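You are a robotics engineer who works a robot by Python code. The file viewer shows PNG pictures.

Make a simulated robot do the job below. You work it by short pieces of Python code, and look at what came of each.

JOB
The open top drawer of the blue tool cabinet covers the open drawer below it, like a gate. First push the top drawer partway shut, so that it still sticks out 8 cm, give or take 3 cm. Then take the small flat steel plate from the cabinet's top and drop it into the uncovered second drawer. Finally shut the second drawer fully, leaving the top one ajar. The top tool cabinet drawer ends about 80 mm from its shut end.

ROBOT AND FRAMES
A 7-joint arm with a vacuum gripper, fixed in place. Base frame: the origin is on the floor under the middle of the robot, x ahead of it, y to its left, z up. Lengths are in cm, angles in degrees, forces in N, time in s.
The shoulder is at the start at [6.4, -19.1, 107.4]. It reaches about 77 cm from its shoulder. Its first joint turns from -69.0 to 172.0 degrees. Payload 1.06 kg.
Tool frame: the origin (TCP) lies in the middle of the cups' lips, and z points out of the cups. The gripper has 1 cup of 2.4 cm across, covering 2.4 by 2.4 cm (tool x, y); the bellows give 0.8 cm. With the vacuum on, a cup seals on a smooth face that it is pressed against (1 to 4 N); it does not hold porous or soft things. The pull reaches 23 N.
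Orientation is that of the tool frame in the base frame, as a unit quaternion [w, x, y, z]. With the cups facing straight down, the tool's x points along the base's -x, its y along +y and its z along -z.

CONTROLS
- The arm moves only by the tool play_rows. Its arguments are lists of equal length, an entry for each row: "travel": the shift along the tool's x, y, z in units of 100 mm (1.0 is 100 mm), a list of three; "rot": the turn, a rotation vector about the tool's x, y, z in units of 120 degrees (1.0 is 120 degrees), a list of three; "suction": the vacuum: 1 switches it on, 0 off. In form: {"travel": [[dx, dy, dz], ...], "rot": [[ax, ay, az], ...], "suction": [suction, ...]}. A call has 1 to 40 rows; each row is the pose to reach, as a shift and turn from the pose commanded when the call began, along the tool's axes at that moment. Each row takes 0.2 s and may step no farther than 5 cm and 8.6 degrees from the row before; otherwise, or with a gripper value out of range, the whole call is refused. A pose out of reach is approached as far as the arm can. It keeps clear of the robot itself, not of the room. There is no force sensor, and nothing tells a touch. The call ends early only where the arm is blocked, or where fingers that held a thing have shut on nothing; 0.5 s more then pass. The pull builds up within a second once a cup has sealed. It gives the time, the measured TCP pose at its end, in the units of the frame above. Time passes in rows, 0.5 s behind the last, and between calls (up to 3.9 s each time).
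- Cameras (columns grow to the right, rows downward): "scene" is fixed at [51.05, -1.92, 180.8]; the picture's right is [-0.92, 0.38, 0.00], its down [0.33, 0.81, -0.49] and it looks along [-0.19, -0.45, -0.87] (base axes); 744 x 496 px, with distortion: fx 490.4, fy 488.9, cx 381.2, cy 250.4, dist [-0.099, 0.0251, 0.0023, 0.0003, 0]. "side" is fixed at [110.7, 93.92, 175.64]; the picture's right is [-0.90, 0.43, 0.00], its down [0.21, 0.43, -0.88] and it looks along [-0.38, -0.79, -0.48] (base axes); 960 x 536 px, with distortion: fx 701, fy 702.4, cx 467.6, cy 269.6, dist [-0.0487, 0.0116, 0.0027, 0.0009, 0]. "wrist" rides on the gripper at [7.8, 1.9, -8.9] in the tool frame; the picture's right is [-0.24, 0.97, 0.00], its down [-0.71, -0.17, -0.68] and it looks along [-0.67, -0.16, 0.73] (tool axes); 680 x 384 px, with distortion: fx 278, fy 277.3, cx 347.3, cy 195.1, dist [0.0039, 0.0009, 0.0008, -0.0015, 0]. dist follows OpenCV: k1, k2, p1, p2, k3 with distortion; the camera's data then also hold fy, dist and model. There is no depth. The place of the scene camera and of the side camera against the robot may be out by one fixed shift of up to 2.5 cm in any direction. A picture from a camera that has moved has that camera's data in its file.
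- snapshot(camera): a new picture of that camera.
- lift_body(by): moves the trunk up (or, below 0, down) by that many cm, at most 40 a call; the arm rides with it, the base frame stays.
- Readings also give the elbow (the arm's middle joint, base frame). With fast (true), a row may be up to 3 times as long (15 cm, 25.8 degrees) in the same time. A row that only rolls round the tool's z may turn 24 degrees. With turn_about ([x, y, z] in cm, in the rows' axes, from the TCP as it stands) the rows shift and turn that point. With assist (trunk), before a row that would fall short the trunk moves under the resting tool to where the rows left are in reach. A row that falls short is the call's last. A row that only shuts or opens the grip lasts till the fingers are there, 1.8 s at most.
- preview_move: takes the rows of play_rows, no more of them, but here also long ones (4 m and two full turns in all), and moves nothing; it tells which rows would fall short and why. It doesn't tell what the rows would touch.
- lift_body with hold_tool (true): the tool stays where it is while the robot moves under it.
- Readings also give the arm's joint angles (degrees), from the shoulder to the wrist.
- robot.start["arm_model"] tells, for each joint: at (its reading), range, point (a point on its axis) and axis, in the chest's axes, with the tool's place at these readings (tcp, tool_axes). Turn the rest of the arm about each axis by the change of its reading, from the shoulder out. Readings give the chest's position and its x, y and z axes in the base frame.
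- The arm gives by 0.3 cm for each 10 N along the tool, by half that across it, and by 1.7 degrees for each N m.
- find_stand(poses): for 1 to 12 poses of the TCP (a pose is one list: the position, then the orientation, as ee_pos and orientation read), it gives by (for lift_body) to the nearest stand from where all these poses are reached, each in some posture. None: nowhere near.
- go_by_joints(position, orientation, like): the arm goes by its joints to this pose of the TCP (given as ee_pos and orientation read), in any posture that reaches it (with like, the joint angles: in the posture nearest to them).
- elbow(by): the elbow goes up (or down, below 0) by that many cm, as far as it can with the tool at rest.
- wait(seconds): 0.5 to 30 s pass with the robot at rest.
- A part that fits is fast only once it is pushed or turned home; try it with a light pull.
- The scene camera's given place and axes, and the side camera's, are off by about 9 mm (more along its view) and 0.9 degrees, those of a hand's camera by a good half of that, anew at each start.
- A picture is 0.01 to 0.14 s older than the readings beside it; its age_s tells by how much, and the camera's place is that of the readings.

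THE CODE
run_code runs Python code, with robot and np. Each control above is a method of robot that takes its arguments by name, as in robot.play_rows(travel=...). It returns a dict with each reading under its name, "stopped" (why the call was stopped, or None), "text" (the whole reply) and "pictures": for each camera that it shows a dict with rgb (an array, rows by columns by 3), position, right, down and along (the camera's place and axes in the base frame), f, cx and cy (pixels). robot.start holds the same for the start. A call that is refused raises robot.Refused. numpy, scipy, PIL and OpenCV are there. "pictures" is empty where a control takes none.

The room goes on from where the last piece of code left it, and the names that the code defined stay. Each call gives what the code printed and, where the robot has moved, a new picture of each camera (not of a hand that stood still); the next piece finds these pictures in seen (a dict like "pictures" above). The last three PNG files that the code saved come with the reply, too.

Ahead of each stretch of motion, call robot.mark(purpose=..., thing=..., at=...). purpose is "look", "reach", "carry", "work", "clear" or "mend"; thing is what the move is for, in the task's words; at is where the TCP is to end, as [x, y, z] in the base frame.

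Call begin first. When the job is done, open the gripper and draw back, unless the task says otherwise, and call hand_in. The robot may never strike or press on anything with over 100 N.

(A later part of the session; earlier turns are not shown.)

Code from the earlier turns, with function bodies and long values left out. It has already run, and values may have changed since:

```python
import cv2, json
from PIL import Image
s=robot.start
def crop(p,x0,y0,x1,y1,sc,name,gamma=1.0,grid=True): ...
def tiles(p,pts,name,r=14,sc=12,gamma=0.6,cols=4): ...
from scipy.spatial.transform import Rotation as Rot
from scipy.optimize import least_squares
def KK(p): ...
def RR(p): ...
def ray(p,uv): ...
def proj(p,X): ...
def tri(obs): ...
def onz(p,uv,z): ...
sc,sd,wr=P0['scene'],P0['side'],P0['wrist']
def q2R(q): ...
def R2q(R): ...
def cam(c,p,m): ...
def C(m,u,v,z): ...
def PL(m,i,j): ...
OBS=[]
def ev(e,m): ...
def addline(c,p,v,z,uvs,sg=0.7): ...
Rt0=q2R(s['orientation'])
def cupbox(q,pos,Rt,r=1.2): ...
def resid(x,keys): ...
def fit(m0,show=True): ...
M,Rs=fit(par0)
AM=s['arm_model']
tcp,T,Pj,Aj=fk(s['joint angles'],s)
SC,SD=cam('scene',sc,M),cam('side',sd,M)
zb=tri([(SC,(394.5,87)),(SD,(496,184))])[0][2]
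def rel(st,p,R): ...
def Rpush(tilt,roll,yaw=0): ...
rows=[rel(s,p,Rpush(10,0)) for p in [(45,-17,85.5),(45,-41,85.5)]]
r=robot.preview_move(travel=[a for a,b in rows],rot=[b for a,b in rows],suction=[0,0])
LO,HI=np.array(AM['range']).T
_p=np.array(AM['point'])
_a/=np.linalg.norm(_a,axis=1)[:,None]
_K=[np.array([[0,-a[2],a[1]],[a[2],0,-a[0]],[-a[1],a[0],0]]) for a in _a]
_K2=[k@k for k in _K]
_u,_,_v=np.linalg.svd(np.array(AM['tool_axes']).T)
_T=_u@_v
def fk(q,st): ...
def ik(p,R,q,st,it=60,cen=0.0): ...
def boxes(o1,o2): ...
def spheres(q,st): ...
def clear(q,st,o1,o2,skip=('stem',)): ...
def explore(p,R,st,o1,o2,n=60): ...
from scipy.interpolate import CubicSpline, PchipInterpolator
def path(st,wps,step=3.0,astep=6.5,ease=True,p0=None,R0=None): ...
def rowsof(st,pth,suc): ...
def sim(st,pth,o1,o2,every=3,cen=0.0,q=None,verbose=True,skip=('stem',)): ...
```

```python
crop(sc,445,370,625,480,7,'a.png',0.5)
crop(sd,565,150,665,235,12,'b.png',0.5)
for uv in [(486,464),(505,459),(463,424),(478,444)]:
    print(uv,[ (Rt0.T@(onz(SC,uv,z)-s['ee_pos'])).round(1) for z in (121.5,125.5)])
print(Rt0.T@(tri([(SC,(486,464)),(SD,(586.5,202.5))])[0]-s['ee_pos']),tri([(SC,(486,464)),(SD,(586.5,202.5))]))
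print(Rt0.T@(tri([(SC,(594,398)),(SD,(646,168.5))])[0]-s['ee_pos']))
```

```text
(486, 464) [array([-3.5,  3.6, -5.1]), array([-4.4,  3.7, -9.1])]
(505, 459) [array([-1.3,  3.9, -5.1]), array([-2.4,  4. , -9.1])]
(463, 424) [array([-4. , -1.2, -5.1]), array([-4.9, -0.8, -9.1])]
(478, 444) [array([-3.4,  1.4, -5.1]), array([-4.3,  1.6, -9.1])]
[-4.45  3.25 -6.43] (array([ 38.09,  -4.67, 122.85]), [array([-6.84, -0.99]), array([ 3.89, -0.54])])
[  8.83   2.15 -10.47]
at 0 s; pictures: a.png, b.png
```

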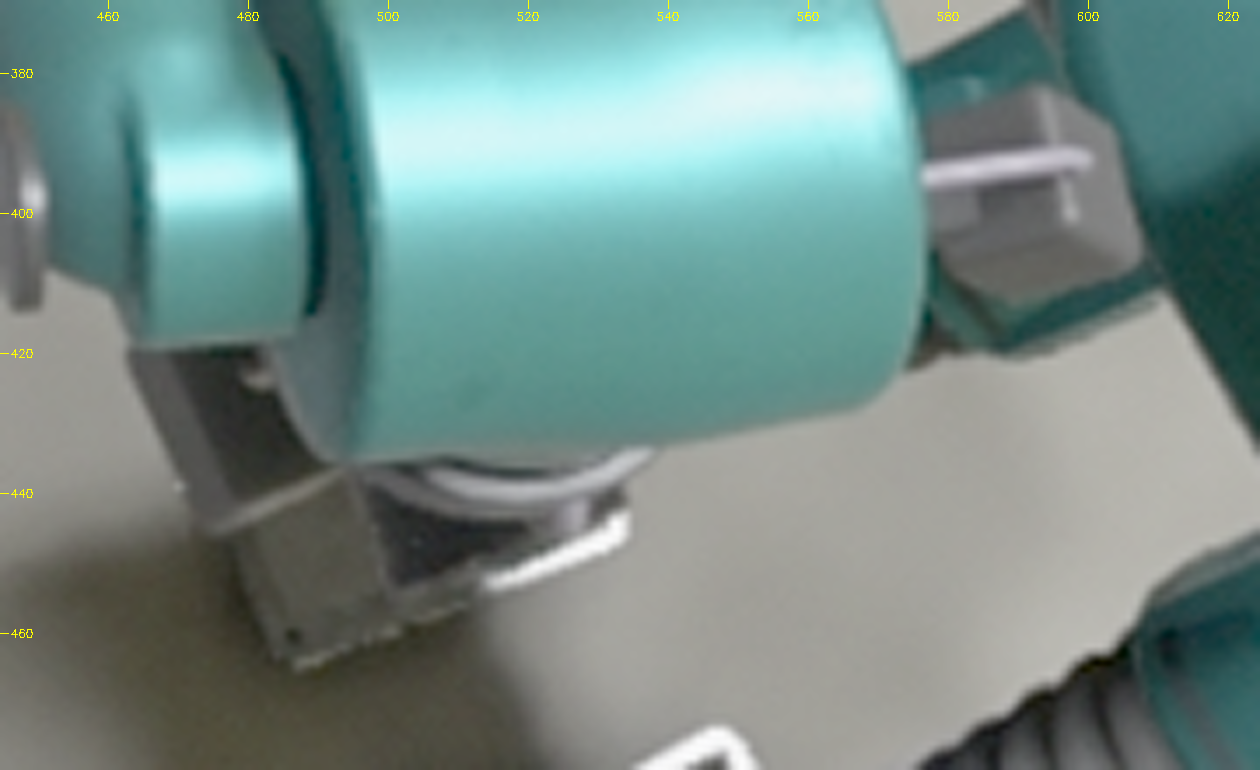

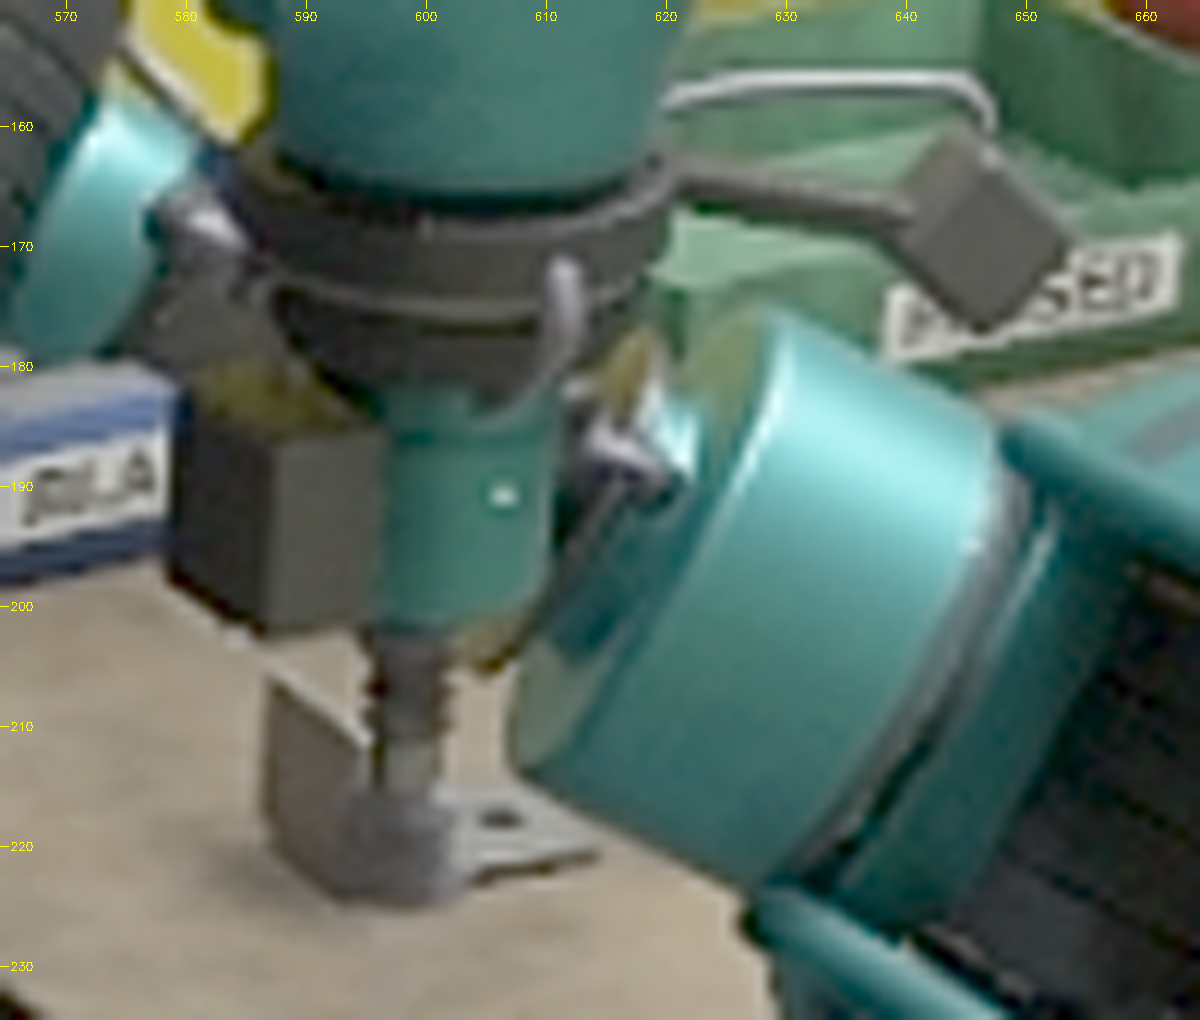

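```python
R1=Rpush(12,0,0)
pth=path(s,[((51,-11.5,93),Rpush(30,0,0)),((54,-20.5,85.4),R1)],step=3.5)
print(len(pth),robot.preview_move(**rowsof(s,pth,0))['text']);sim(s,pth,24.9,26.8,every=2,skip=())
def show(r): print(r['stopped'],r['text'])
robot.mark(purpose='reach',thing='top drawer of the blue tool cabinet',at=[54,-20.5,85.4])
st=robot.play_rows(**rowsof(s,pth,0));show(st)
```

```text
15 every row is in reach
0 [ 34.4  -7.9 115.6] [ 149.   31.  -79.   93.  -61.  115. -108.] e0.000 [ 30. -32. 122.] [(14.7, 'sh', 'd1'), (18.1, 'up', 'd1'), (21.1, 'elb', 'd1')]
2 [ 38.   -8.  111.6] [ 150.   26.  -90.   90.  -67.  115. -115.] e0.000 [ 31. -30. 122.] [(14.9, 'sh', 'd1'), (18.3, 'up', 'd1'), (21.4, 'elb', 'd1')]
4 [ 42.1  -8.4 106.7] [ 149.   20. -101.   84.  -74.  115. -121.] e0.000 [ 32. -27. 122.] [(14.8, 'sh', 'd1'), (18.3, 'up', 'd1'), (20.4, 'stem', 'h1')]
6 [ 45.8  -9.2 101.7] [ 146.   12. -111.   76.  -82.  115. -126.] e0.000 [ 34. -23. 120.] [(14.4, 'sh', 'd1'), (16.4, 'stem', 'h1'), (17.8, 'box', 'h1')]
8 [ 49.1 -10.4  96.6] [ 140.    4. -121.   67.  -89.  115. -130.] e0.000 [ 35. -19. 117.] [(12.8, 'stem', 'h1'), (13.7, 'sh', 'd1'), (14.1, 'box', 'h1')]
10 [ 51.7 -12.4  91.4] [ 132.   -4. -130.   55.  -96.  115. -135.] e0.000 [ 36. -15. 113.] [(9.9, 'stem', 'h1'), (11.1, 'box', 'h1'), (11.2, 'body', 'h1')]
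12 [ 53.4 -17.6  87.2] [ 125.   -4. -138.   49. -103.  113. -137.] e0.000 [ 36. -15. 109.] [(5.2, 'stem', 'h1'), (6.2, 'box', 'h1'), (6.4, 'body', 'h1')]
14 [ 54.  -20.5  85.4] [ 121.   -3. -142.   47. -106.  111. -138.] e0.001 [ 37. -16. 107.] [(4.1, 'stem', 'h1'), (4.3, 'box', 'h1'), (4.6, 'body', 'h1')]
None time_s: 3.5
ee_pos: [54.14, -20.65, 85.53]
orientation: [0.001, 0.001, 0.777, -0.629]
joint angles: [120.9, -2.6, -140.8, 46.1, -107.3, 111.4, -138.5]
elbow: [36.53, -16.08, 106.66]
joints allow a turn about the tool's z of: [310.0, -30.0]
trunk travel left (down, up): [-36.9, 12.4]
chest position: [4.74, -0.0, 108.39]
chest axes: [[0.8824, 0.0, -0.4705], [0.0, 1.0, 0.0], [0.4705, 0.0, 0.8824]]
at 4 s; pictures: scene, wrist, side
```

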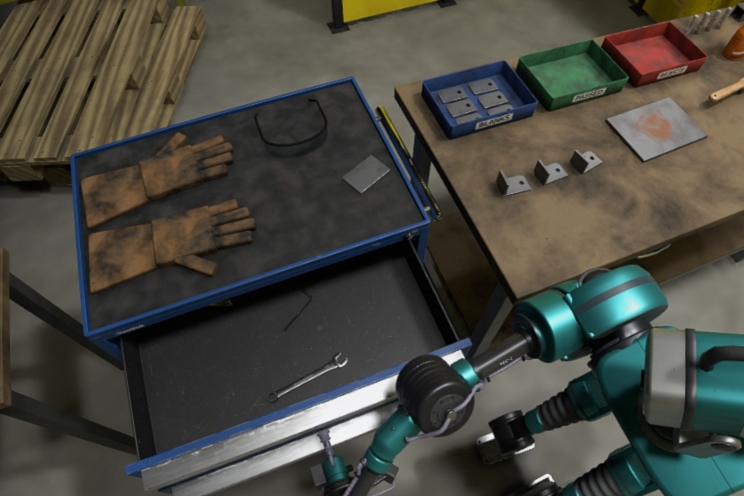

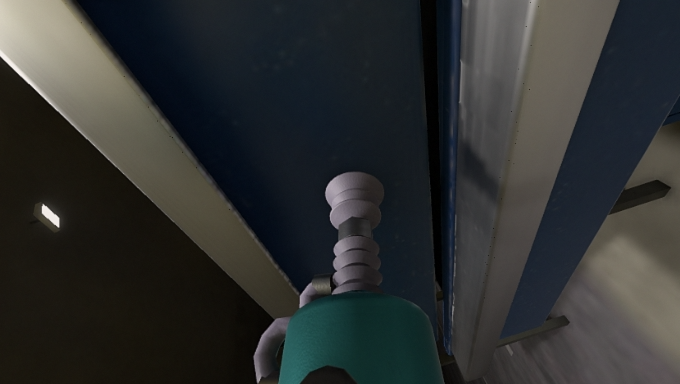

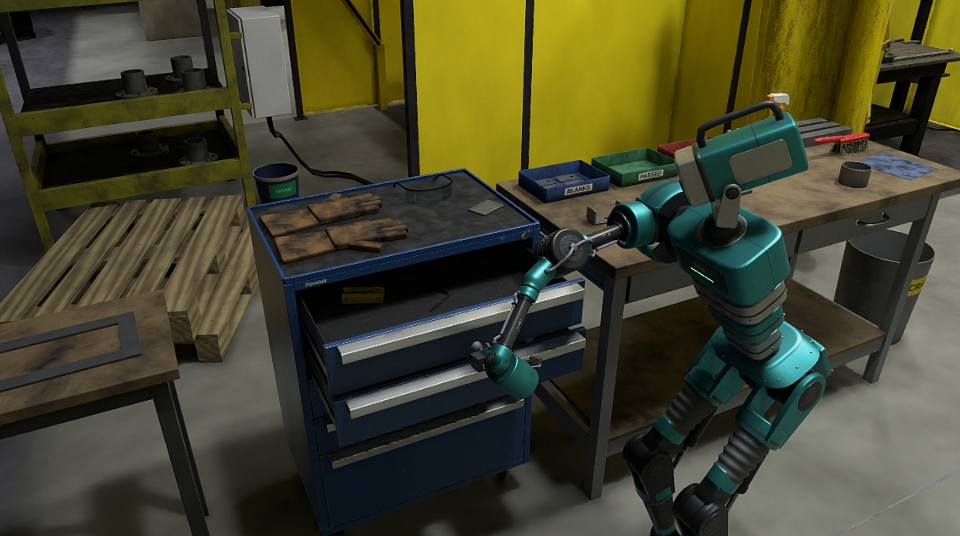

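```python
P1=dict(seen);st1=st
def overlay(c,p,m,o1,o2,name,box=None,scl=2,gamma=.7,extra=[]):
    q=cam(c,p,m);H,W=p['rgb'].shape[:2];x0,y0,x1,y1=box or (0,0,W,H)
    im=cv2.resize((255*(p['rgb'][y0:y1,x0:x1]/255.)**gamma).astype(np.uint8),None,fx=scl,fy=scl,interpolation=cv2.INTER_CUBIC)
    def ln(a,b,col,n=80):
        X=np.linspace(a,b,n);cc=(X-q['position'])@RR(q);X=X[(cc[:,2]>1)&(np.hypot(cc[:,0],cc[:,1])<1.5*cc[:,2])]
        if len(X):
            for u in (proj(q,X)-[x0,y0]+.5)*scl: cv2.circle(im,(int(u[0]),int(u[1])),1,col,-1)
    for o,z,zb,col in ((o1,m['z1'],m['z1b'],(255,0,0)),(o2,m['z2'],m['z2b'],(0,255,0))):
        for w,v,zz in ((m['w'],o,z),(m['w'],o-m['t'],z),(m['w'],o,zb),(m['wh'],o+m['hd'],z-m['ht']),(m['wh'],o+m['hd'],z-m['ht']-m['hl'])): ln(C(m,-w,v,zz),C(m,w,v,zz),col)
    cs=[C(m,a*m['W'],b*m['D'],m['H']) for a,b in ((1,0),(-1,0),(-1,-1),(1,-1))];ps=[PL(m,a,b) for a,b in ((1,1),(-1,1),(-1,-1),(1,-1))]
    for i in range(4): ln(cs[i],cs[i-1],(255,255,0));ln(ps[i],ps[i-1],(255,0,255),10)
    for a,b in extra: ln(a,b,(0,255,255),10)
    Image.fromarray(im).save(name)
ax=[(np.array(st['ee_pos']),np.array(st['ee_pos'])-q2R(st['orientation'])[:,2]*9)]
overlay('wrist',P1['wrist'],M,M['o1'],M['o2'],'a.png',extra=ax)
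overlay('scene',P1['scene'],M,M['o1'],M['o2'],'b.png',(290,330,500,496),6,extra=ax)
overlay('side',P1['side'],M,M['o1'],M['o2'],'c.png',(440,210,640,410),5,extra=ax)
```

```text
at 4 s; pictures: a.png, b.png, c.png
```

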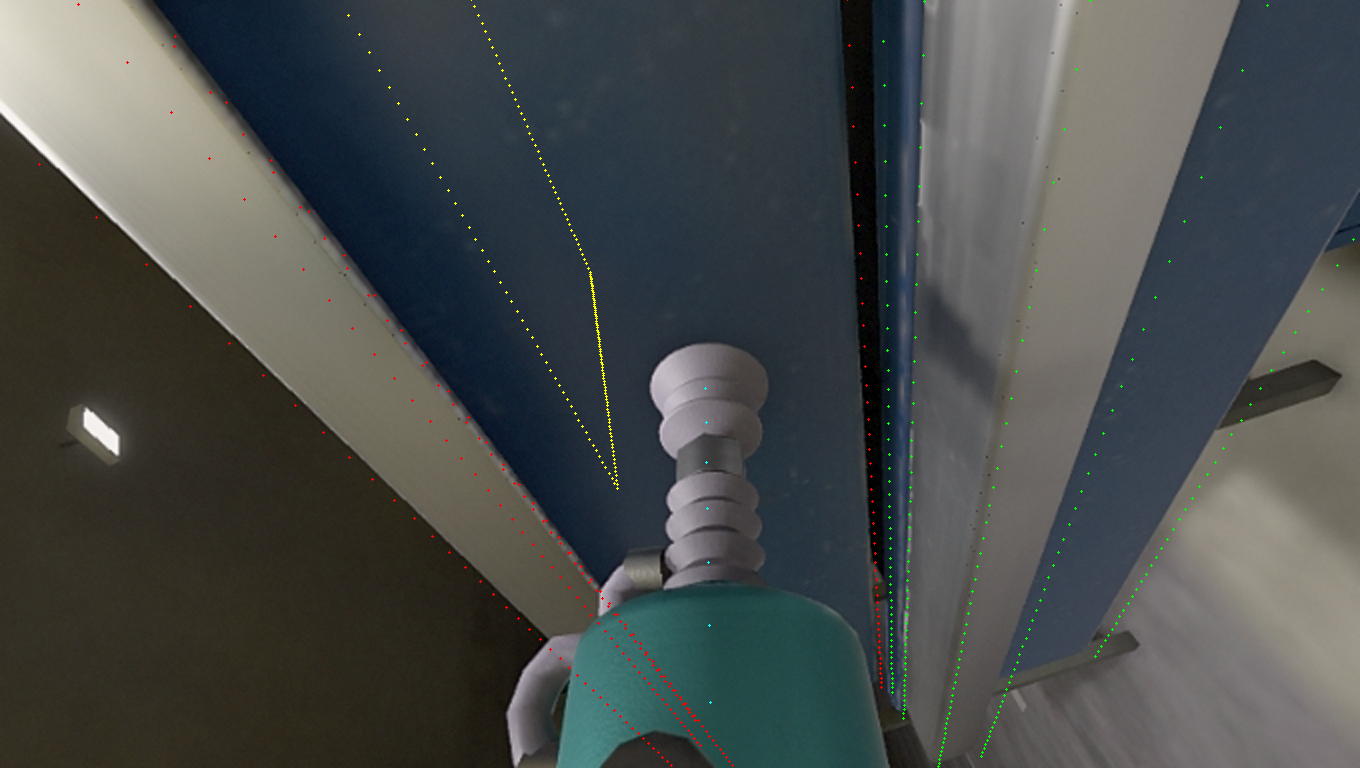

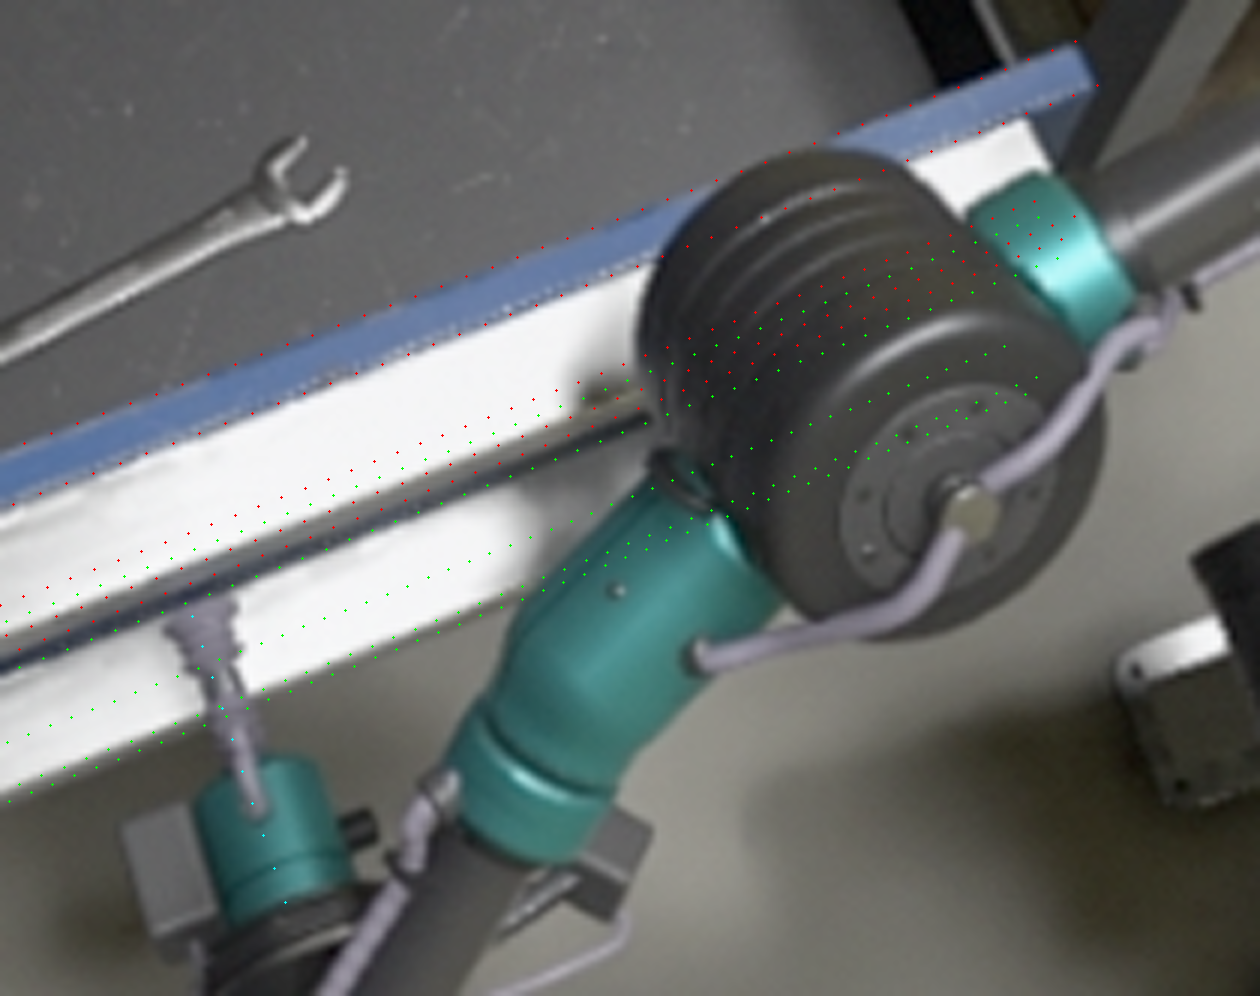

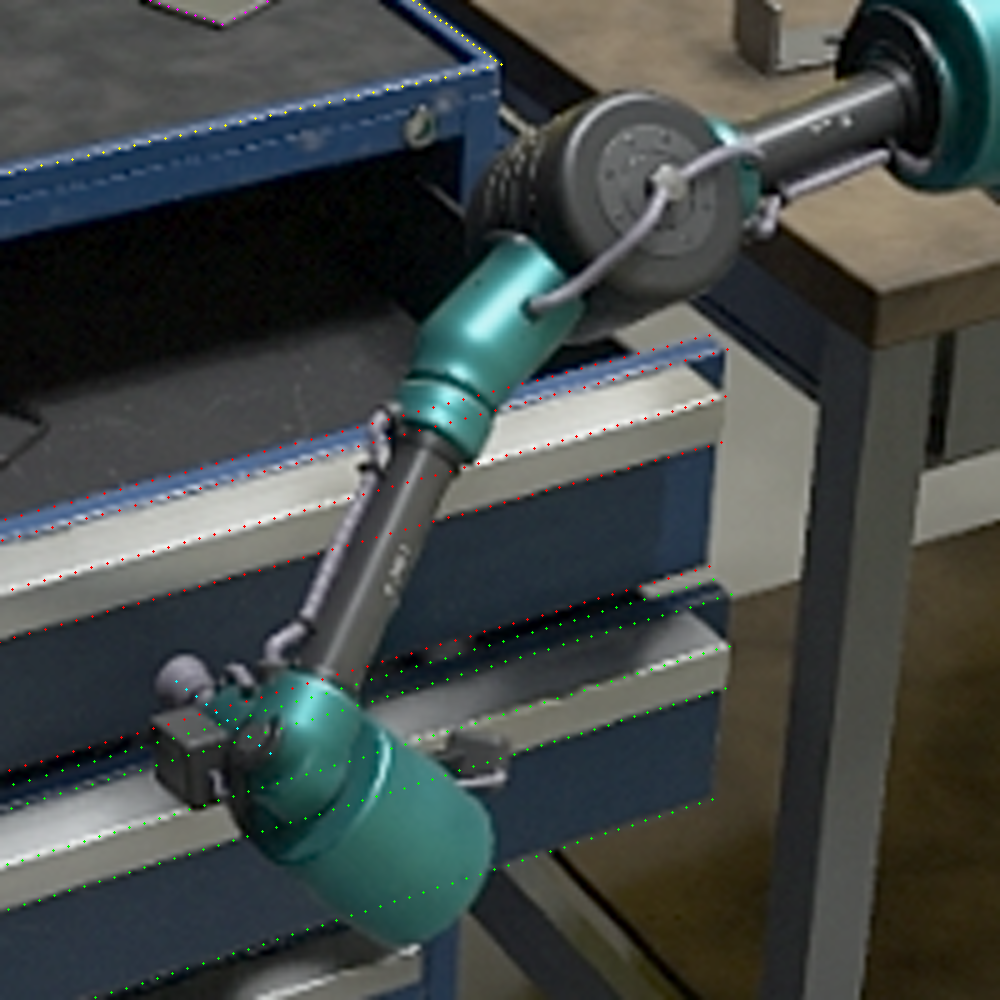

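```python
w1=P1['wrist'];h=lambda L:[(x/2-.5,y/2-.5) for x,y in L]
addline('wrist',w1,'o1','z1b',h([(840,20),(856,320),(869,540)]),1.5)
addline('wrist',w1,'o2-t','z2',h([(874,20),(877,300)]),1.5)
addline('wrist',w1,'o2+hd','z2-ht',h([(1068,20),(1000,400)]),3)
addline('wrist',w1,'o2+hd','z2-ht-hl',h([(1234,20),(1003,670)]),1.5)
addline('wrist',w1,'o2','z2b',h([(1325,250),(1093,642)]),1.5)
addline('wrist',w1,'o1+hd','z1-ht',h([(0,112),(540,632)]),2.5)
addline('wrist',w1,'o1+hd','z1-ht-hl',h([(150,10),(580,572)]),3)
OBS.append(('side',sd,str(tuple(st['ee_pos'])),(440+182/5-.5,210+679/5-.5),0.8))
M,Rs=fit(M)
yend=M['cy']+8-0.2
def line(p0,p1,R,w):
    w=np.cumsum(w)/np.sum(w);return [(np.array(p0)+(np.array(p1)-np.array(p0))*f,R) for f in w]
pth=line(st['ee_pos'],(54.1,-23.6,85.1),R1,[.7,1,.8,.6])+line((54.1,-23.6,85.1),(54.1,yend,85.1),R1,[.5,.6,.8,1]+[1.2]*10+[1,.8,.6,.4,.25,.15])
print(yend,robot.preview_move(**rowsof(st,pth,0))['text']);sim(st,pth,lambda p:min(24.9,p[1]-M['cy']),26.8,every=6)
robot.mark(purpose='work',thing='top drawer of the blue tool cabinet',at=[54.1,float(yend),85.1])
st=robot.play_rows(**rowsof(st,pth,0));show(st)
```

```text
rms 0.544342329236612 max 1.8383196758730769
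cx=54.96±0.18, cy=-48.98±0.20, yaw=-0.08±0.19, W=33.85±0.16, D=45.71±0.28, H=96.88±0.15, w=31.46±0.12, t=1.52±0.06, z1=92.90±0.09, z1b=80.73±0.07, z2=80.23±0.09, z2b=68.03±0.18, o1=24.87±0.18, o2=26.83±0.19, wh=29.08±0.12, hd=3.38±0.06, ht=0.22±0.07, hl=2.40±0.07, v0=-0.23±0.31, z5=42.26±0.32, z5b=14.73±0.47, px=28.65±0.24, py=-65.25±0.31, pz=96.49±0.22, pa=0.43±0.01, pl=4.41±0.07, pw=2.85±0.06, kx=55.35±0.18, ky=-43.74±0.21, kz=81.96±0.21, sx=-0.12±0.49, scenepx=0.11±0.42, scenerx=0.35±0.21, sidepx=-0.13±0.43, siderx=0.07±0.13, wristpx=-0.16±0.05, wristrx=-0.18±0.12, sy=-0.90±0.55, scenepy=-0.21±0.43, scenery=0.09±0.22, sidepy=0.09±0.42, sidery=0.00±0.18, wristpy=-0.28±0.05, wristry=-0.12±0.18, sz=-1.30±0.61, scenepz=1.28±0.62, scenerz=-1.10±0.17, sidepz=-0.59±0.67, siderz=0.46±0.11, wristpz=0.14±0.13, wristrz=-0.01±0.18
-41.18264866656564 every row is in reach
0 [ 54.1 -21.3  85.4] [ 121.   -2. -141.   47. -107.  111. -138.] e0.000 [ 37. -17. 107.] [(3.7, 'box', 'h1'), (4.0, 'body', 'h1'), (6.8, 'elb', 'h1')]
6 [ 54.1 -25.4  85.1] [ 123.    4. -143.   52. -109.  108. -137.] e0.000 [ 37. -19. 108.] [(2.0, 'box', 'h1'), (2.4, 'body', 'h1'), (3.6, 'cam', 'h2')]
12 [ 54.1 -32.2  85.1] [ 125.   12. -145.   57. -111.  103. -137.] e0.001 [ 36. -24. 109.] [(2.0, 'box', 'h1'), (2.4, 'body', 'h1'), (2.5, 'cam', 'h2')]
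18 [ 54.1 -39.   85.1] [ 126.   19. -147.   58. -116.   97. -138.] e0.000 [ 36. -28. 109.] [(2.0, 'box', 'h1'), (2.4, 'body', 'h1'), (3.0, 'wr', 'h2')]
23 [ 54.1 -41.2  85.1] [ 126.   22. -147.   58. -118.   95. -139.] e0.000 [ 35. -29. 109.] [(2.0, 'box', 'h1'), (2.4, 'body', 'h1'), (3.0, 'wr', 'd2')]
None time_s: 8.8
ee_pos: [53.92, -40.83, 85.14]
orientation: [0.0, -0.003, 0.776, -0.631]
joint angles: [122.6, 26.7, -134.6, 59.5, -128.8, 101.5, -142.4]
elbow: [34.24, -31.1, 107.22]
joints allow a turn about the tool's z of: [330.0, -30.0]
trunk travel left (down, up): [-36.9, 12.4]
chest position: [4.61, -0.01, 108.39]
chest axes: [[0.8818, -0.0002, -0.4717], [0.0, 1.0, -0.0004], [0.4717, 0.0003, 0.8818]]
at 9 s; pictures: scene, wrist, side
```

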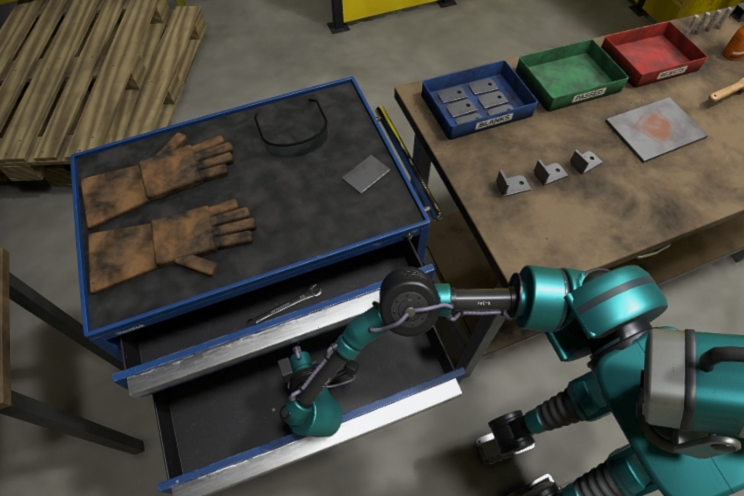

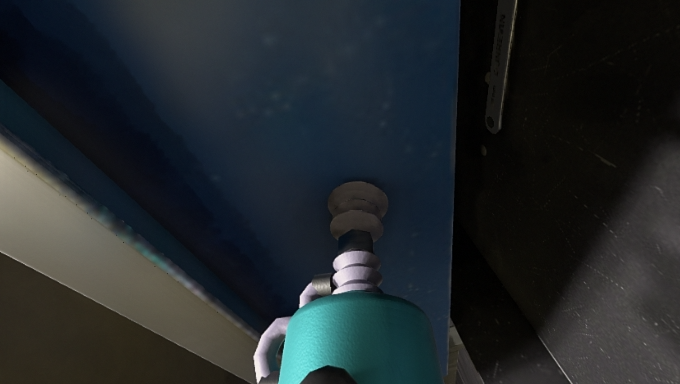

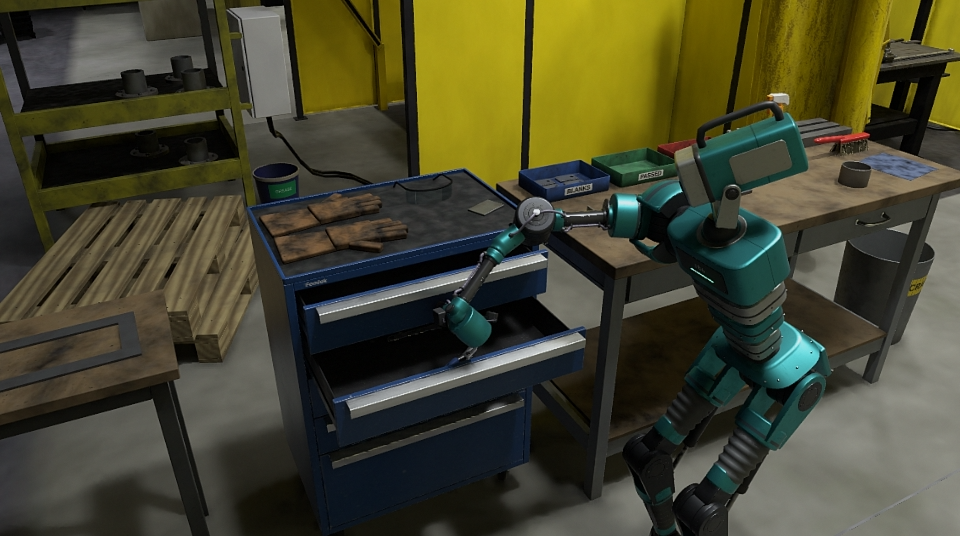

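```python
P2=dict(seen);st2=st
overlay('scene',P2['scene'],M,8,M['o2'],'a.png',(90,230,490,496),3)
tiles(P2['scene'],[(112,375),(114,382),(432,263),(435,270)],'b.png')
overlay('side',P2['side'],M,8,M['o2'],'c.png',(280,200,600,450),4,gamma=.5)
for o in (8,9): print(o,proj(cam('scene',sc,M),[C(M,M['w'],o-M['t'],M['z1']),C(M,M['w'],o,M['z1']),C(M,-M['w'],o-M['t'],M['z1']),C(M,-M['w'],o,M['z1'])]))
```

```text
8 [[111.31 371.95]
 [112.34 379.76]
 [431.   261.22]
 [434.18 267.53]]
9 [[111.99 377.08]
 [113.04 384.97]
 [433.09 265.36]
 [436.29 271.73]]
at 9 s; pictures: a.png, b.png, c.png
```

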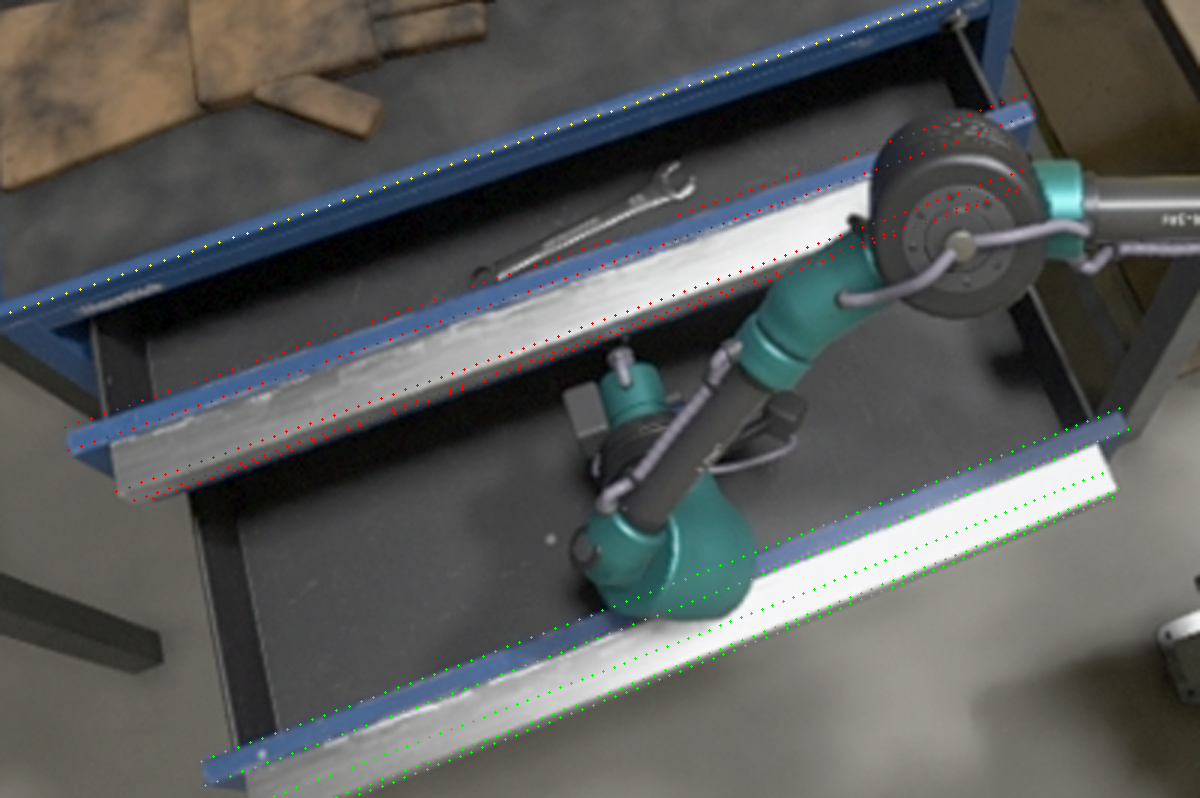

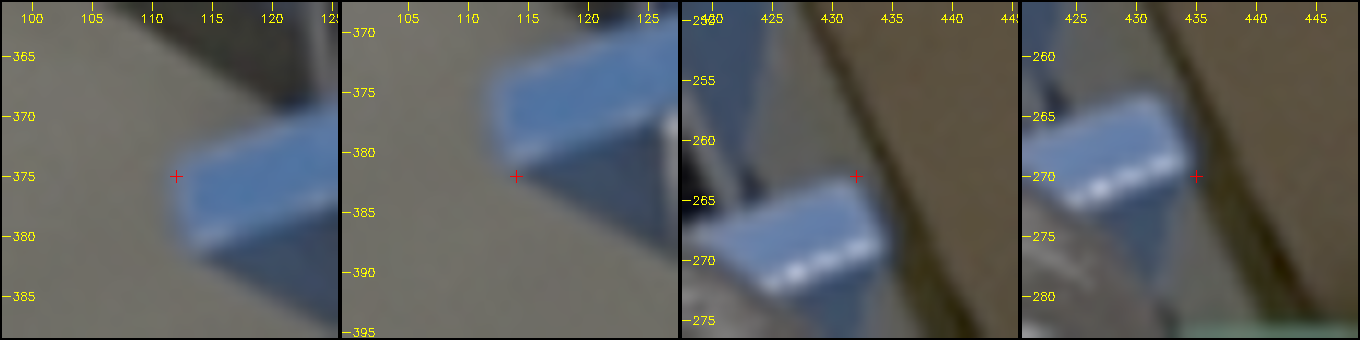

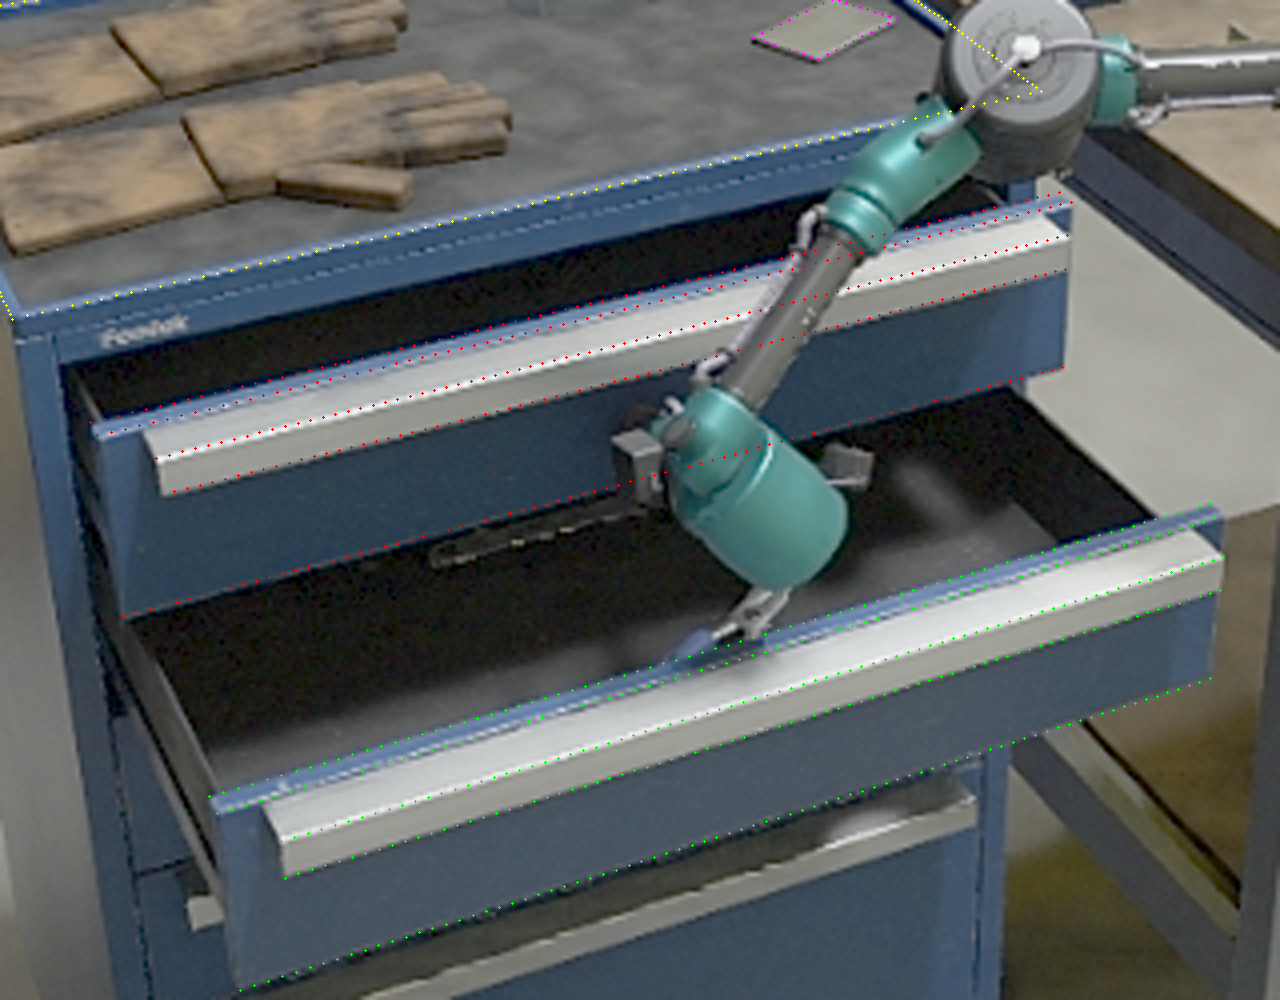

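```python
O1=8.4
def spheres(q,st):
    t,T,P,A=fk(q,st);S=[]
    def seg(n,a,b,r,k=6):
        for f in np.linspace(0,1,k): S.append((n,a+(b-a)*f,r))
    def cyl(n,c,a,r,hl):
        u=np.cross(a,[.3,.5,.8]);u/=np.linalg.norm(u);v=np.cross(a,u)
        for hh in np.linspace(-hl+1,hl-1,5):
            for th in np.arange(16)*np.pi/8: S.append((n,c+a*hh+(r-1)*(u*np.cos(th)+v*np.sin(th)),1.1))
    seg('sh',P[1],P[2]+A[2]*1,6.5,3);seg('up',P[2],P[3],2.7,10);cyl('elb',P[3],A[3],4.5,5.2)
    w2=P[4]+A[4]*((P[5]-P[4])@A[4]);seg('fore',P[3],P[4],3.1,5);seg('fore',P[4],w2,2.6,12);cyl('wr',P[5],A[5],4.1,4);seg('wr',P[5],t-T[:,2]*12.5,3.9,4)
    seg('body',t-T[:,2]*10,t-T[:,2]*5.8,2,4);seg('stem',t-T[:,2]*4.5,t-T[:,2]*1,1.2,4)
    seg('box',t+T@[-2.6,0,-6],t+T@[-2.6,0,-8],2.1,2);seg('hose',t+T@[0,-2,-3.6],t+T@[0,-2.4,-6],.7,3);S.append(('cam',t+T@[8.7,2.1,-10.2],2.4))
    return S
def withq3(p,R,st,q3,qs):
    def f(x):
        q=np.r_[x[:2],q3,x[2:]];t,T,_,_=fk(q,st);return np.r_[(t-p)/30,Rot.from_matrix(R@T.T).as_rotvec()]
    r=least_squares(f,np.delete(qs,2));return np.r_[r.x[:2],q3,r.x[2:]],np.linalg.norm(r.fun)
for dz,dx in [(0,0),(6,-1),(12,-3)]:
  sh=dict(st);sh['chest position']=np.array(st['chest position'])+[dx,0,dz]
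  for x in {0:(46,50,52),6:(40,44,46),12:(28,32,35)}[dz]:
    print('lift',dz,'x',x)
    for nm,p,R,o2 in [('pre',(x,-19.5,73),Rpush(12,0),26.8),('end',(x,-49.3,73),Rpush(8,0),0)]:
      for q3 in ((-140,) if nm=='pre' else (-145,-130)):
        q,e=withq3(np.array(p),R,sh,q3,[100,15,-135,50,-120,100,-135]);print('  ',nm,q.round(),'%.3f'%e,fk(q,sh)[2][3].round(),clear(q,sh,O1,o2,('stem','box','body','hose','cam')))
```

```text
lift 0 x 46
   pre [ 105.   -3. -140.   49. -109.  111. -121.] 0.000 [ 35. -16.  99.] [(7.8, 'wr', 'h2'), (10.5, 'fore', 'h2'), (12.0, 'elb', 'h2')]
   end [ 107.   30. -145.   55. -130.   90. -127.] 0.000 [ 32. -33. 100.] [(0.4, 'fore', 'h1'), (1.8, 'elb', 'h1'), (3.1, 'wr', 'd1')]
   end [ 103.   36. -130.   57. -142.   96. -131.] 0.000 [ 31. -35.  99.] [(-1.4, 'fore', 'h1'), (0.1, 'elb', 'h1'), (3.1, 'wr', 'd1')]
lift 0 x 50
   pre [ 101.   -7. -140.   32. -113.  108. -133.] 0.000 [ 34. -13.  97.] [(7.8, 'wr', 'h2'), (10.8, 'elb', 'h2'), (11.0, 'fore', 'h2')]
   end [ 103.   24. -145.   38. -126.   84. -135.] 0.000 [ 33. -30.  98.] [(2.3, 'fore', 'h1'), (2.4, 'elb', 'h1'), (3.1, 'wr', 'd1')]
   end [ 101.   28. -130.   40. -139.   89. -138.] 0.000 [ 32. -32.  97.] [(0.8, 'elb', 'h1'), (0.9, 'fore', 'h1'), (3.1, 'wr', 'd1')]
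lift 0 x 52
   pre [  97.  -11. -140.   17. -116.  105. -141.] 0.000 [ 33. -11.  95.] [(7.8, 'wr', 'h2'), (10.1, 'elb', 'h2'), (11.4, 'fore', 'h2')]
   end [ 100.   20. -145.   26. -123.   81. -141.] 0.000 [ 33. -28.  96.] [(3.1, 'wr', 'd1'), (3.3, 'elb', 'h1'), (3.6, 'fore', 'h1')]
   end [  98.   23. -130.   28. -137.   84. -143.] 0.000 [ 33. -29.  96.] [(2.1, 'elb', 'h1'), (2.6, 'fore', 'h1'), (3.1, 'wr', 'd1')]
lift 6 x 40
   pre [  96.   -4. -140.   47. -111.  110. -114.] 0.000 [ 32. -15. 100.] [(7.8, 'wr', 'h2'), (10.7, 'fore', 'h2'), (13.5, 'elb', 'h2')]
   end [  98.   29. -145.   53. -130.   89. -119.] 0.000 [ 30. -32. 102.] [(1.1, 'fore', 'h1'), (3.1, 'wr', 'd1'), (3.7, 'elb', 'h1')]
   end [  94.   35. -130.   55. -143.   94. -123.] 0.000 [ 28. -34. 101.] [(-0.7, 'fore', 'h1'), (2.2, 'elb', 'h1'), (3.1, 'wr', 'd1')]
lift 6 x 44
   pre [  93.   -7. -140.   32. -114.  107. -125.] 0.000 [ 31. -13.  99.] [(7.8, 'wr', 'h2'), (11.3, 'fore', 'h2'), (12.8, 'elb', 'h2')]
   end [  95.   24. -145.   38. -127.   84. -127.] 0.000 [ 30. -30. 100.] [(2.5, 'fore', 'h1'), (3.1, 'wr', 'd1'), (3.8, 'elb', 'h1')]
   end [  92.   28. -130.   40. -140.   88. -130.] 0.000 [ 29. -31. 100.] [(1.1, 'fore', 'h1'), (2.4, 'elb', 'h1'), (3.1, 'wr', 'd1')]
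lift 6 x 46
   pre [  90.  -11. -140.   20. -116.  104. -132.] 0.000 [ 30. -12.  98.] [(7.8, 'wr', 'h2'), (11.7, 'fore', 'h2'), (12.3, 'elb', 'h2')]
   end [  92.   20. -145.   27. -124.   80. -133.] 0.000 [ 30. -28.  99.] [(3.1, 'wr', 'd1'), (3.6, 'fore', 'h1'), (4.2, 'elb', 'h1')]
   end [  90.   24. -130.   29. -138.   84. -134.] 0.000 [ 30. -29.  99.] [(2.5, 'fore', 'h1'), (3.1, 'wr', 'd1'), (3.2, 'elb', 'h1')]
lift 12 x 28
   pre [  84.   -3. -140.   53. -112.  111.  -99.] 0.000 [ 27. -16. 101.] [(7.8, 'wr', 'h2'), (10.3, 'fore', 'h2'), (14.5, 'elb', 'h2')]
   end [  87.   31. -145.   57. -133.   90. -104.] 0.000 [ 25. -33. 103.] [(0.8, 'fore', 'h1'), (3.1, 'wr', 'd1'), (5.5, 'elb', 'h1')]
   end [  82.   37. -130.   60. -145.   96. -109.] 0.000 [ 23. -35. 103.] [(-0.8, 'fore', 'h1'), (3.1, 'wr', 'd1'), (5.3, 'elb', 'd1')]
lift 12 x 32
   pre [  85.   -5. -140.   43. -114.  109. -108.] 0.000 [ 27. -15. 101.] [(7.8, 'wr', 'h2'), (10.9, 'fore', 'h2'), (14.7, 'elb', 'h2')]
   end [  86.   27. -145.   48. -130.   87. -111.] 0.000 [ 26. -31. 103.] [(1.9, 'fore', 'h1'), (3.1, 'wr', 'd1'), (5.3, 'elb', 'h1')]
   end [  83.   32. -130.   50. -143.   91. -115.] 0.000 [ 24. -33. 103.] [(0.4, 'fore', 'h1'), (3.1, 'wr', 'd1'), (4.6, 'elb', 'h1')]
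lift 12 x 35
   pre [  84.   -7. -140.   33. -116.  106. -115.] 0.000 [ 27. -13. 101.] [(7.8, 'wr', 'h2'), (11.4, 'fore', 'h2'), (14.7, 'elb', 'h2')]
   end [  85.   24. -145.   38. -128.   83. -117.] 0.000 [ 26. -30. 102.] [(2.9, 'fore', 'h1'), (3.1, 'wr', 'd1'), (5.3, 'elb', 'h1')]
   end [  83.   28. -130.   40. -141.   87. -120.] 0.000 [ 25. -31. 102.] [(1.5, 'fore', 'h1'), (3.1, 'wr', 'd1'), (4.4, 'elb', 'h1')]
at 9 s; pictures: none, as the robot has not moved
```

```python
pp=np.array([M['px'],M['py'],M['pz']])
pc,Rc=np.array([54.1,yend,85.1]),R1
for yaw in (-20,-45,-70,-90):
    Rp=Rpush(90,0,yaw)
    wps=[((53.7,-35,86),Rpush(15,0)),((51,-32.5,95),Rpush(38,0,yaw*.1)),((45,-41,104),Rpush(60,0,yaw*.35)),((35,-57,106),Rpush(82,0,yaw*.8)),(pp+[0,0,5],Rp)]
    pth=path(st,wps,step=3.5,astep=7)
    ext=pth+[(pp+[0,0,2],Rp),(pp+[0,0,-.5],Rp)]
    print(yaw,len(pth),robot.preview_move(**rowsof(st,ext,0))['text']);sim(st,ext,O1,26.8,every=3,skip=(),cen=0.03)
```

```text
-20 20 would fall short: row 13, 14, 15, 16, 17, 18, 19, 20, 21, 22 (row 13: joint 1, 7 at its end (1 is at the shoulder); short by 0.7 cm and 1.0 degrees; another posture of the arm reaches the last pose; with assist the robot looks for a place from which the rows are in reach)
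0 [ 53.9 -39.7  85.2] [ 122.   26. -134.   60. -128.  103. -142.] e0.001 [ 35. -30. 108.] [(0.7, 'stem', 'd1'), (1.7, 'hose', 'h1'), (3.0, 'body', 'h1')]
3 [ 52.8 -33.3  89.3] [ 130.   27. -127.   70. -119.  108. -141.] e0.000 [ 34. -31. 112.] [(3.6, 'stem', 'h1'), (5.6, 'hose', 'h1'), (7.2, 'body', 'h1')]
6 [ 49.7 -33.4  97.8] [ 144.   41. -119.   81. -107.  109. -147.] e0.000 [ 29. -37. 117.] [(5.9, 'stem', 'h1'), (9.4, 'hose', 'h1'), (9.9, 'body', 'h1')]
9 [ 45.4 -40.5 103.8] [ 155.   59. -116.   83. -102.  112. -160.] e0.000 [ 21. -44. 117.] [(10.6, 'stem', 'h1'), (13.4, 'hose', 'cab'), (13.9, 'body', 'h1')]
12 [ 40.  -49.2 105.5] [ 170.   73. -124.   78.  -99.  112. -172.] e0.014 [ 14. -47. 115.] [(8.3, 'stem', 'cab'), (11.8, 'hose', 'cab'), (12.1, 'body', 'cab')]
15 [ 34.4 -57.9 105.9] [ 170.   86. -115.   76. -103.  115. -172.] e0.205 [ 10. -49. 111.] [(7.0, 'stem', 'cab'), (10.3, 'hose', 'cab'), (10.9, 'body', 'cab')]
18 [ 29.3 -64.5 102.1] [ 170.   96. -111.   76. -107.  115. -172.] e0.343 [  7. -49. 106.] [(3.3, 'stem', 'cab'), (6.5, 'hose', 'cab'), (7.3, 'body', 'cab')]
21 [ 28.6 -65.2  96. ] [  42.  100.  -13.   50.  -79.   95. -172.] e0.537 [  8. -49. 113.] [(1.4, 'stem', 'cab'), (4.3, 'hose', 'cab'), (5.4, 'body', 'cab')]
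-45 20 would fall short: row 14, 15, 16, 17, 18, 19, 20, 21, 22 (row 14: joint 1, 6 at its end (1 is at the shoulder); short by 1.1 cm and 2.0 degrees; another posture of the arm reaches the last pose; with assist the robot looks for a place from which the rows are in reach)
0 [ 53.9 -39.7  85.2] [ 122.   26. -134.   60. -128.  103. -142.] e0.001 [ 35. -30. 108.] [(0.7, 'stem', 'd1'), (1.7, 'hose', 'h1'), (3.0, 'body', 'h1')]
3 [ 52.8 -33.3  89.3] [ 130.   27. -127.   70. -119.  108. -141.] e0.000 [ 34. -31. 112.] [(3.6, 'stem', 'h1'), (5.6, 'hose', 'h1'), (7.2, 'body', 'h1')]
6 [ 49.8 -33.4  97.6] [ 143.   40. -119.   79. -106.  111. -146.] e0.000 [ 29. -37. 117.] [(5.9, 'stem', 'h1'), (9.3, 'hose', 'h1'), (9.7, 'box', 'h1')]
9 [ 45.4 -40.4 103.8] [ 153.   56. -115.   79. -100.  114. -154.] e0.000 [ 22. -43. 117.] [(10.5, 'stem', 'h1'), (13.4, 'hose', 'cab'), (13.8, 'body', 'h1')]
12 [ 40.  -49.1 105.5] [ 166.   71. -121.   74.  -98.  115. -160.] e0.000 [ 16. -47. 115.] [(8.4, 'stem', 'cab'), (11.9, 'hose', 'cab'), (12.2, 'body', 'cab')]
15 [ 34.4 -57.9 105.9] [ 170.   80. -117.   58. -103.  115. -171.] e0.057 [ 12. -48. 113.] [(8.0, 'stem', 'cab'), (11.3, 'hose', 'cab'), (12.0, 'body', 'cab')]
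18 [ 29.3 -64.5 102.1] [ 170.   92. -109.   58. -111.  115. -172.] e0.082 [  8. -49. 108.] [(4.2, 'stem', 'cab'), (7.3, 'hose', 'cab'), (8.2, 'body', 'cab')]
21 [ 28.6 -65.2  96. ] [  46.  100.  -17.   56.  -84.   95. -172.] e0.134 [  8. -49. 112.] [(0.2, 'stem', 'cab'), (3.3, 'hose', 'cab'), (4.2, 'body', 'cab')]
-70 21 would fall short: row 15, 16, 17, 18, 19, 20, 21 (row 15: joint 1, 6 at its end (1 is at the shoulder); short by 3.0 cm and 6.0 degrees; another posture of the arm reaches the last pose; with assist the robot looks for a place from which the rows are in reach)
0 [ 53.9 -39.7  85.2] [ 122.   26. -134.   60. -128.  103. -142.] e0.001 [ 35. -30. 108.] [(0.7, 'stem', 'd1'), (1.7, 'hose', 'h1'), (3.0, 'body', 'h1')]
3 [ 52.9 -33.4  89. ] [ 129.   26. -127.   68. -119.  108. -141.] e0.000 [ 34. -30. 111.] [(3.6, 'stem', 'h1'), (5.6, 'hose', 'h1'), (7.1, 'body', 'h1')]
6 [ 50.2 -32.9  96.7] [ 141.   37. -119.   75. -106.  112. -144.] e0.000 [ 30. -35. 116.] [(5.5, 'stem', 'h1'), (8.8, 'hose', 'h1'), (9.3, 'box', 'h1')]
9 [ 46.1 -39.2 103.2] [ 152.   52. -118.   75.  -98.  115. -147.] e0.000 [ 24. -41. 118.] [(10.0, 'stem', 'h1'), (13.2, 'body', 'h1'), (13.2, 'box', 'h1')]
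12 [ 41.3 -47.  105.2] [ 165.   65. -126.   71.  -93.  115. -147.] e0.000 [ 18. -46. 117.] [(8.3, 'stem', 'cab'), (11.8, 'hose', 'cab'), (12.0, 'box', 'cab')]
15 [ 36.1 -55.4 106. ] [ 170.   75. -124.   59.  -97.  115. -150.] e0.051 [ 14. -48. 114.] [(8.1, 'stem', 'cab'), (11.5, 'hose', 'cab'), (12.1, 'body', 'cab')]
18 [ 30.4 -63.  103.3] [ 170.   86. -112.   50. -109.  115. -155.] e0.041 [ 10. -49. 110.] [(5.7, 'stem', 'cab'), (8.8, 'hose', 'cab'), (9.7, 'body', 'cab')]
21 [ 28.6 -65.2  98.5] [ 167.   94. -109.   54. -111.  112. -154.] e0.000 [  7. -49. 107.] [(1.4, 'stem', 'cab'), (4.5, 'hose', 'cab'), (5.4, 'body', 'cab')]
22 [ 28.6 -65.2  96. ] [ 164.   96. -110.   55. -109.  108. -153.] e0.000 [  7. -49. 107.] [(-1.1, 'stem', 'cab'), (2.0, 'hose', 'cab'), (2.9, 'body', 'cab')]
-90 22 would fall short: row 15, 16, 17, 18, 19, 20, 21, 22 (row 15: joint 1, 6 at its end (1 is at the shoulder); short by 1.0 cm and 2.0 degrees; another posture of the arm reaches the last pose; with assist the robot looks for a place from which the rows are in reach)
0 [ 53.9 -39.7  85.2] [ 122.   26. -134.   60. -128.  103. -142.] e0.001 [ 35. -30. 108.] [(0.7, 'stem', 'd1'), (1.7, 'hose', 'h1'), (3.0, 'body', 'h1')]
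3 [ 52.9 -33.4  89.2] [ 130.   26. -127.   68. -119.  109. -141.] e0.000 [ 34. -31. 111.] [(3.6, 'stem', 'h1'), (5.6, 'hose', 'h1'), (7.1, 'body', 'h1')]
6 [ 50.2 -32.9  96.8] [ 140.   37. -119.   73. -105.  113. -143.] e0.000 [ 31. -35. 116.] [(5.6, 'stem', 'h1'), (8.9, 'hose', 'h1'), (9.2, 'box', 'h1')]
9 [ 46.3 -38.9 103.1] [ 153.   49. -122.   72.  -94.  115. -143.] e0.000 [ 25. -40. 118.] [(9.8, 'stem', 'h1'), (13.1, 'body', 'h1'), (13.1, 'box', 'h1')]
12 [ 42.  -45.8 105. ] [ 164.   61. -129.   68.  -89.  115. -140.] e0.000 [ 19. -44. 118.] [(8.5, 'stem', 'cab'), (11.9, 'box', 'cab'), (11.9, 'hose', 'cab')]
15 [ 37.8 -52.8 105.9] [ 170.   70. -130.   60.  -91.  115. -137.] e0.033 [ 15. -47. 116.] [(8.2, 'stem', 'cab'), (11.7, 'hose', 'cab'), (12.1, 'body', 'cab')]
18 [ 32.4 -60.5 104.9] [ 170.   81. -118.   49. -103.  115. -137.] e0.062 [ 12. -48. 112.] [(7.0, 'stem', 'cab'), (10.2, 'hose', 'cab'), (10.9, 'body', 'cab')]
21 [ 28.6 -65.2 101.5] [ 170.   91. -108.   50. -114.  115. -136.] e0.013 [  9. -49. 109.] [(4.2, 'stem', 'cab'), (7.3, 'hose', 'cab'), (8.2, 'body', 'cab')]
23 [ 28.6 -65.2  96. ] [ 164.   96. -110.   55. -109.  108. -133.] e0.000 [  7. -49. 107.] [(-1.1, 'stem', 'cab'), (2.0, 'hose', 'cab'), (2.9, 'body', 'cab')]
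at 9 s; pictures: scene, wrist, side
```

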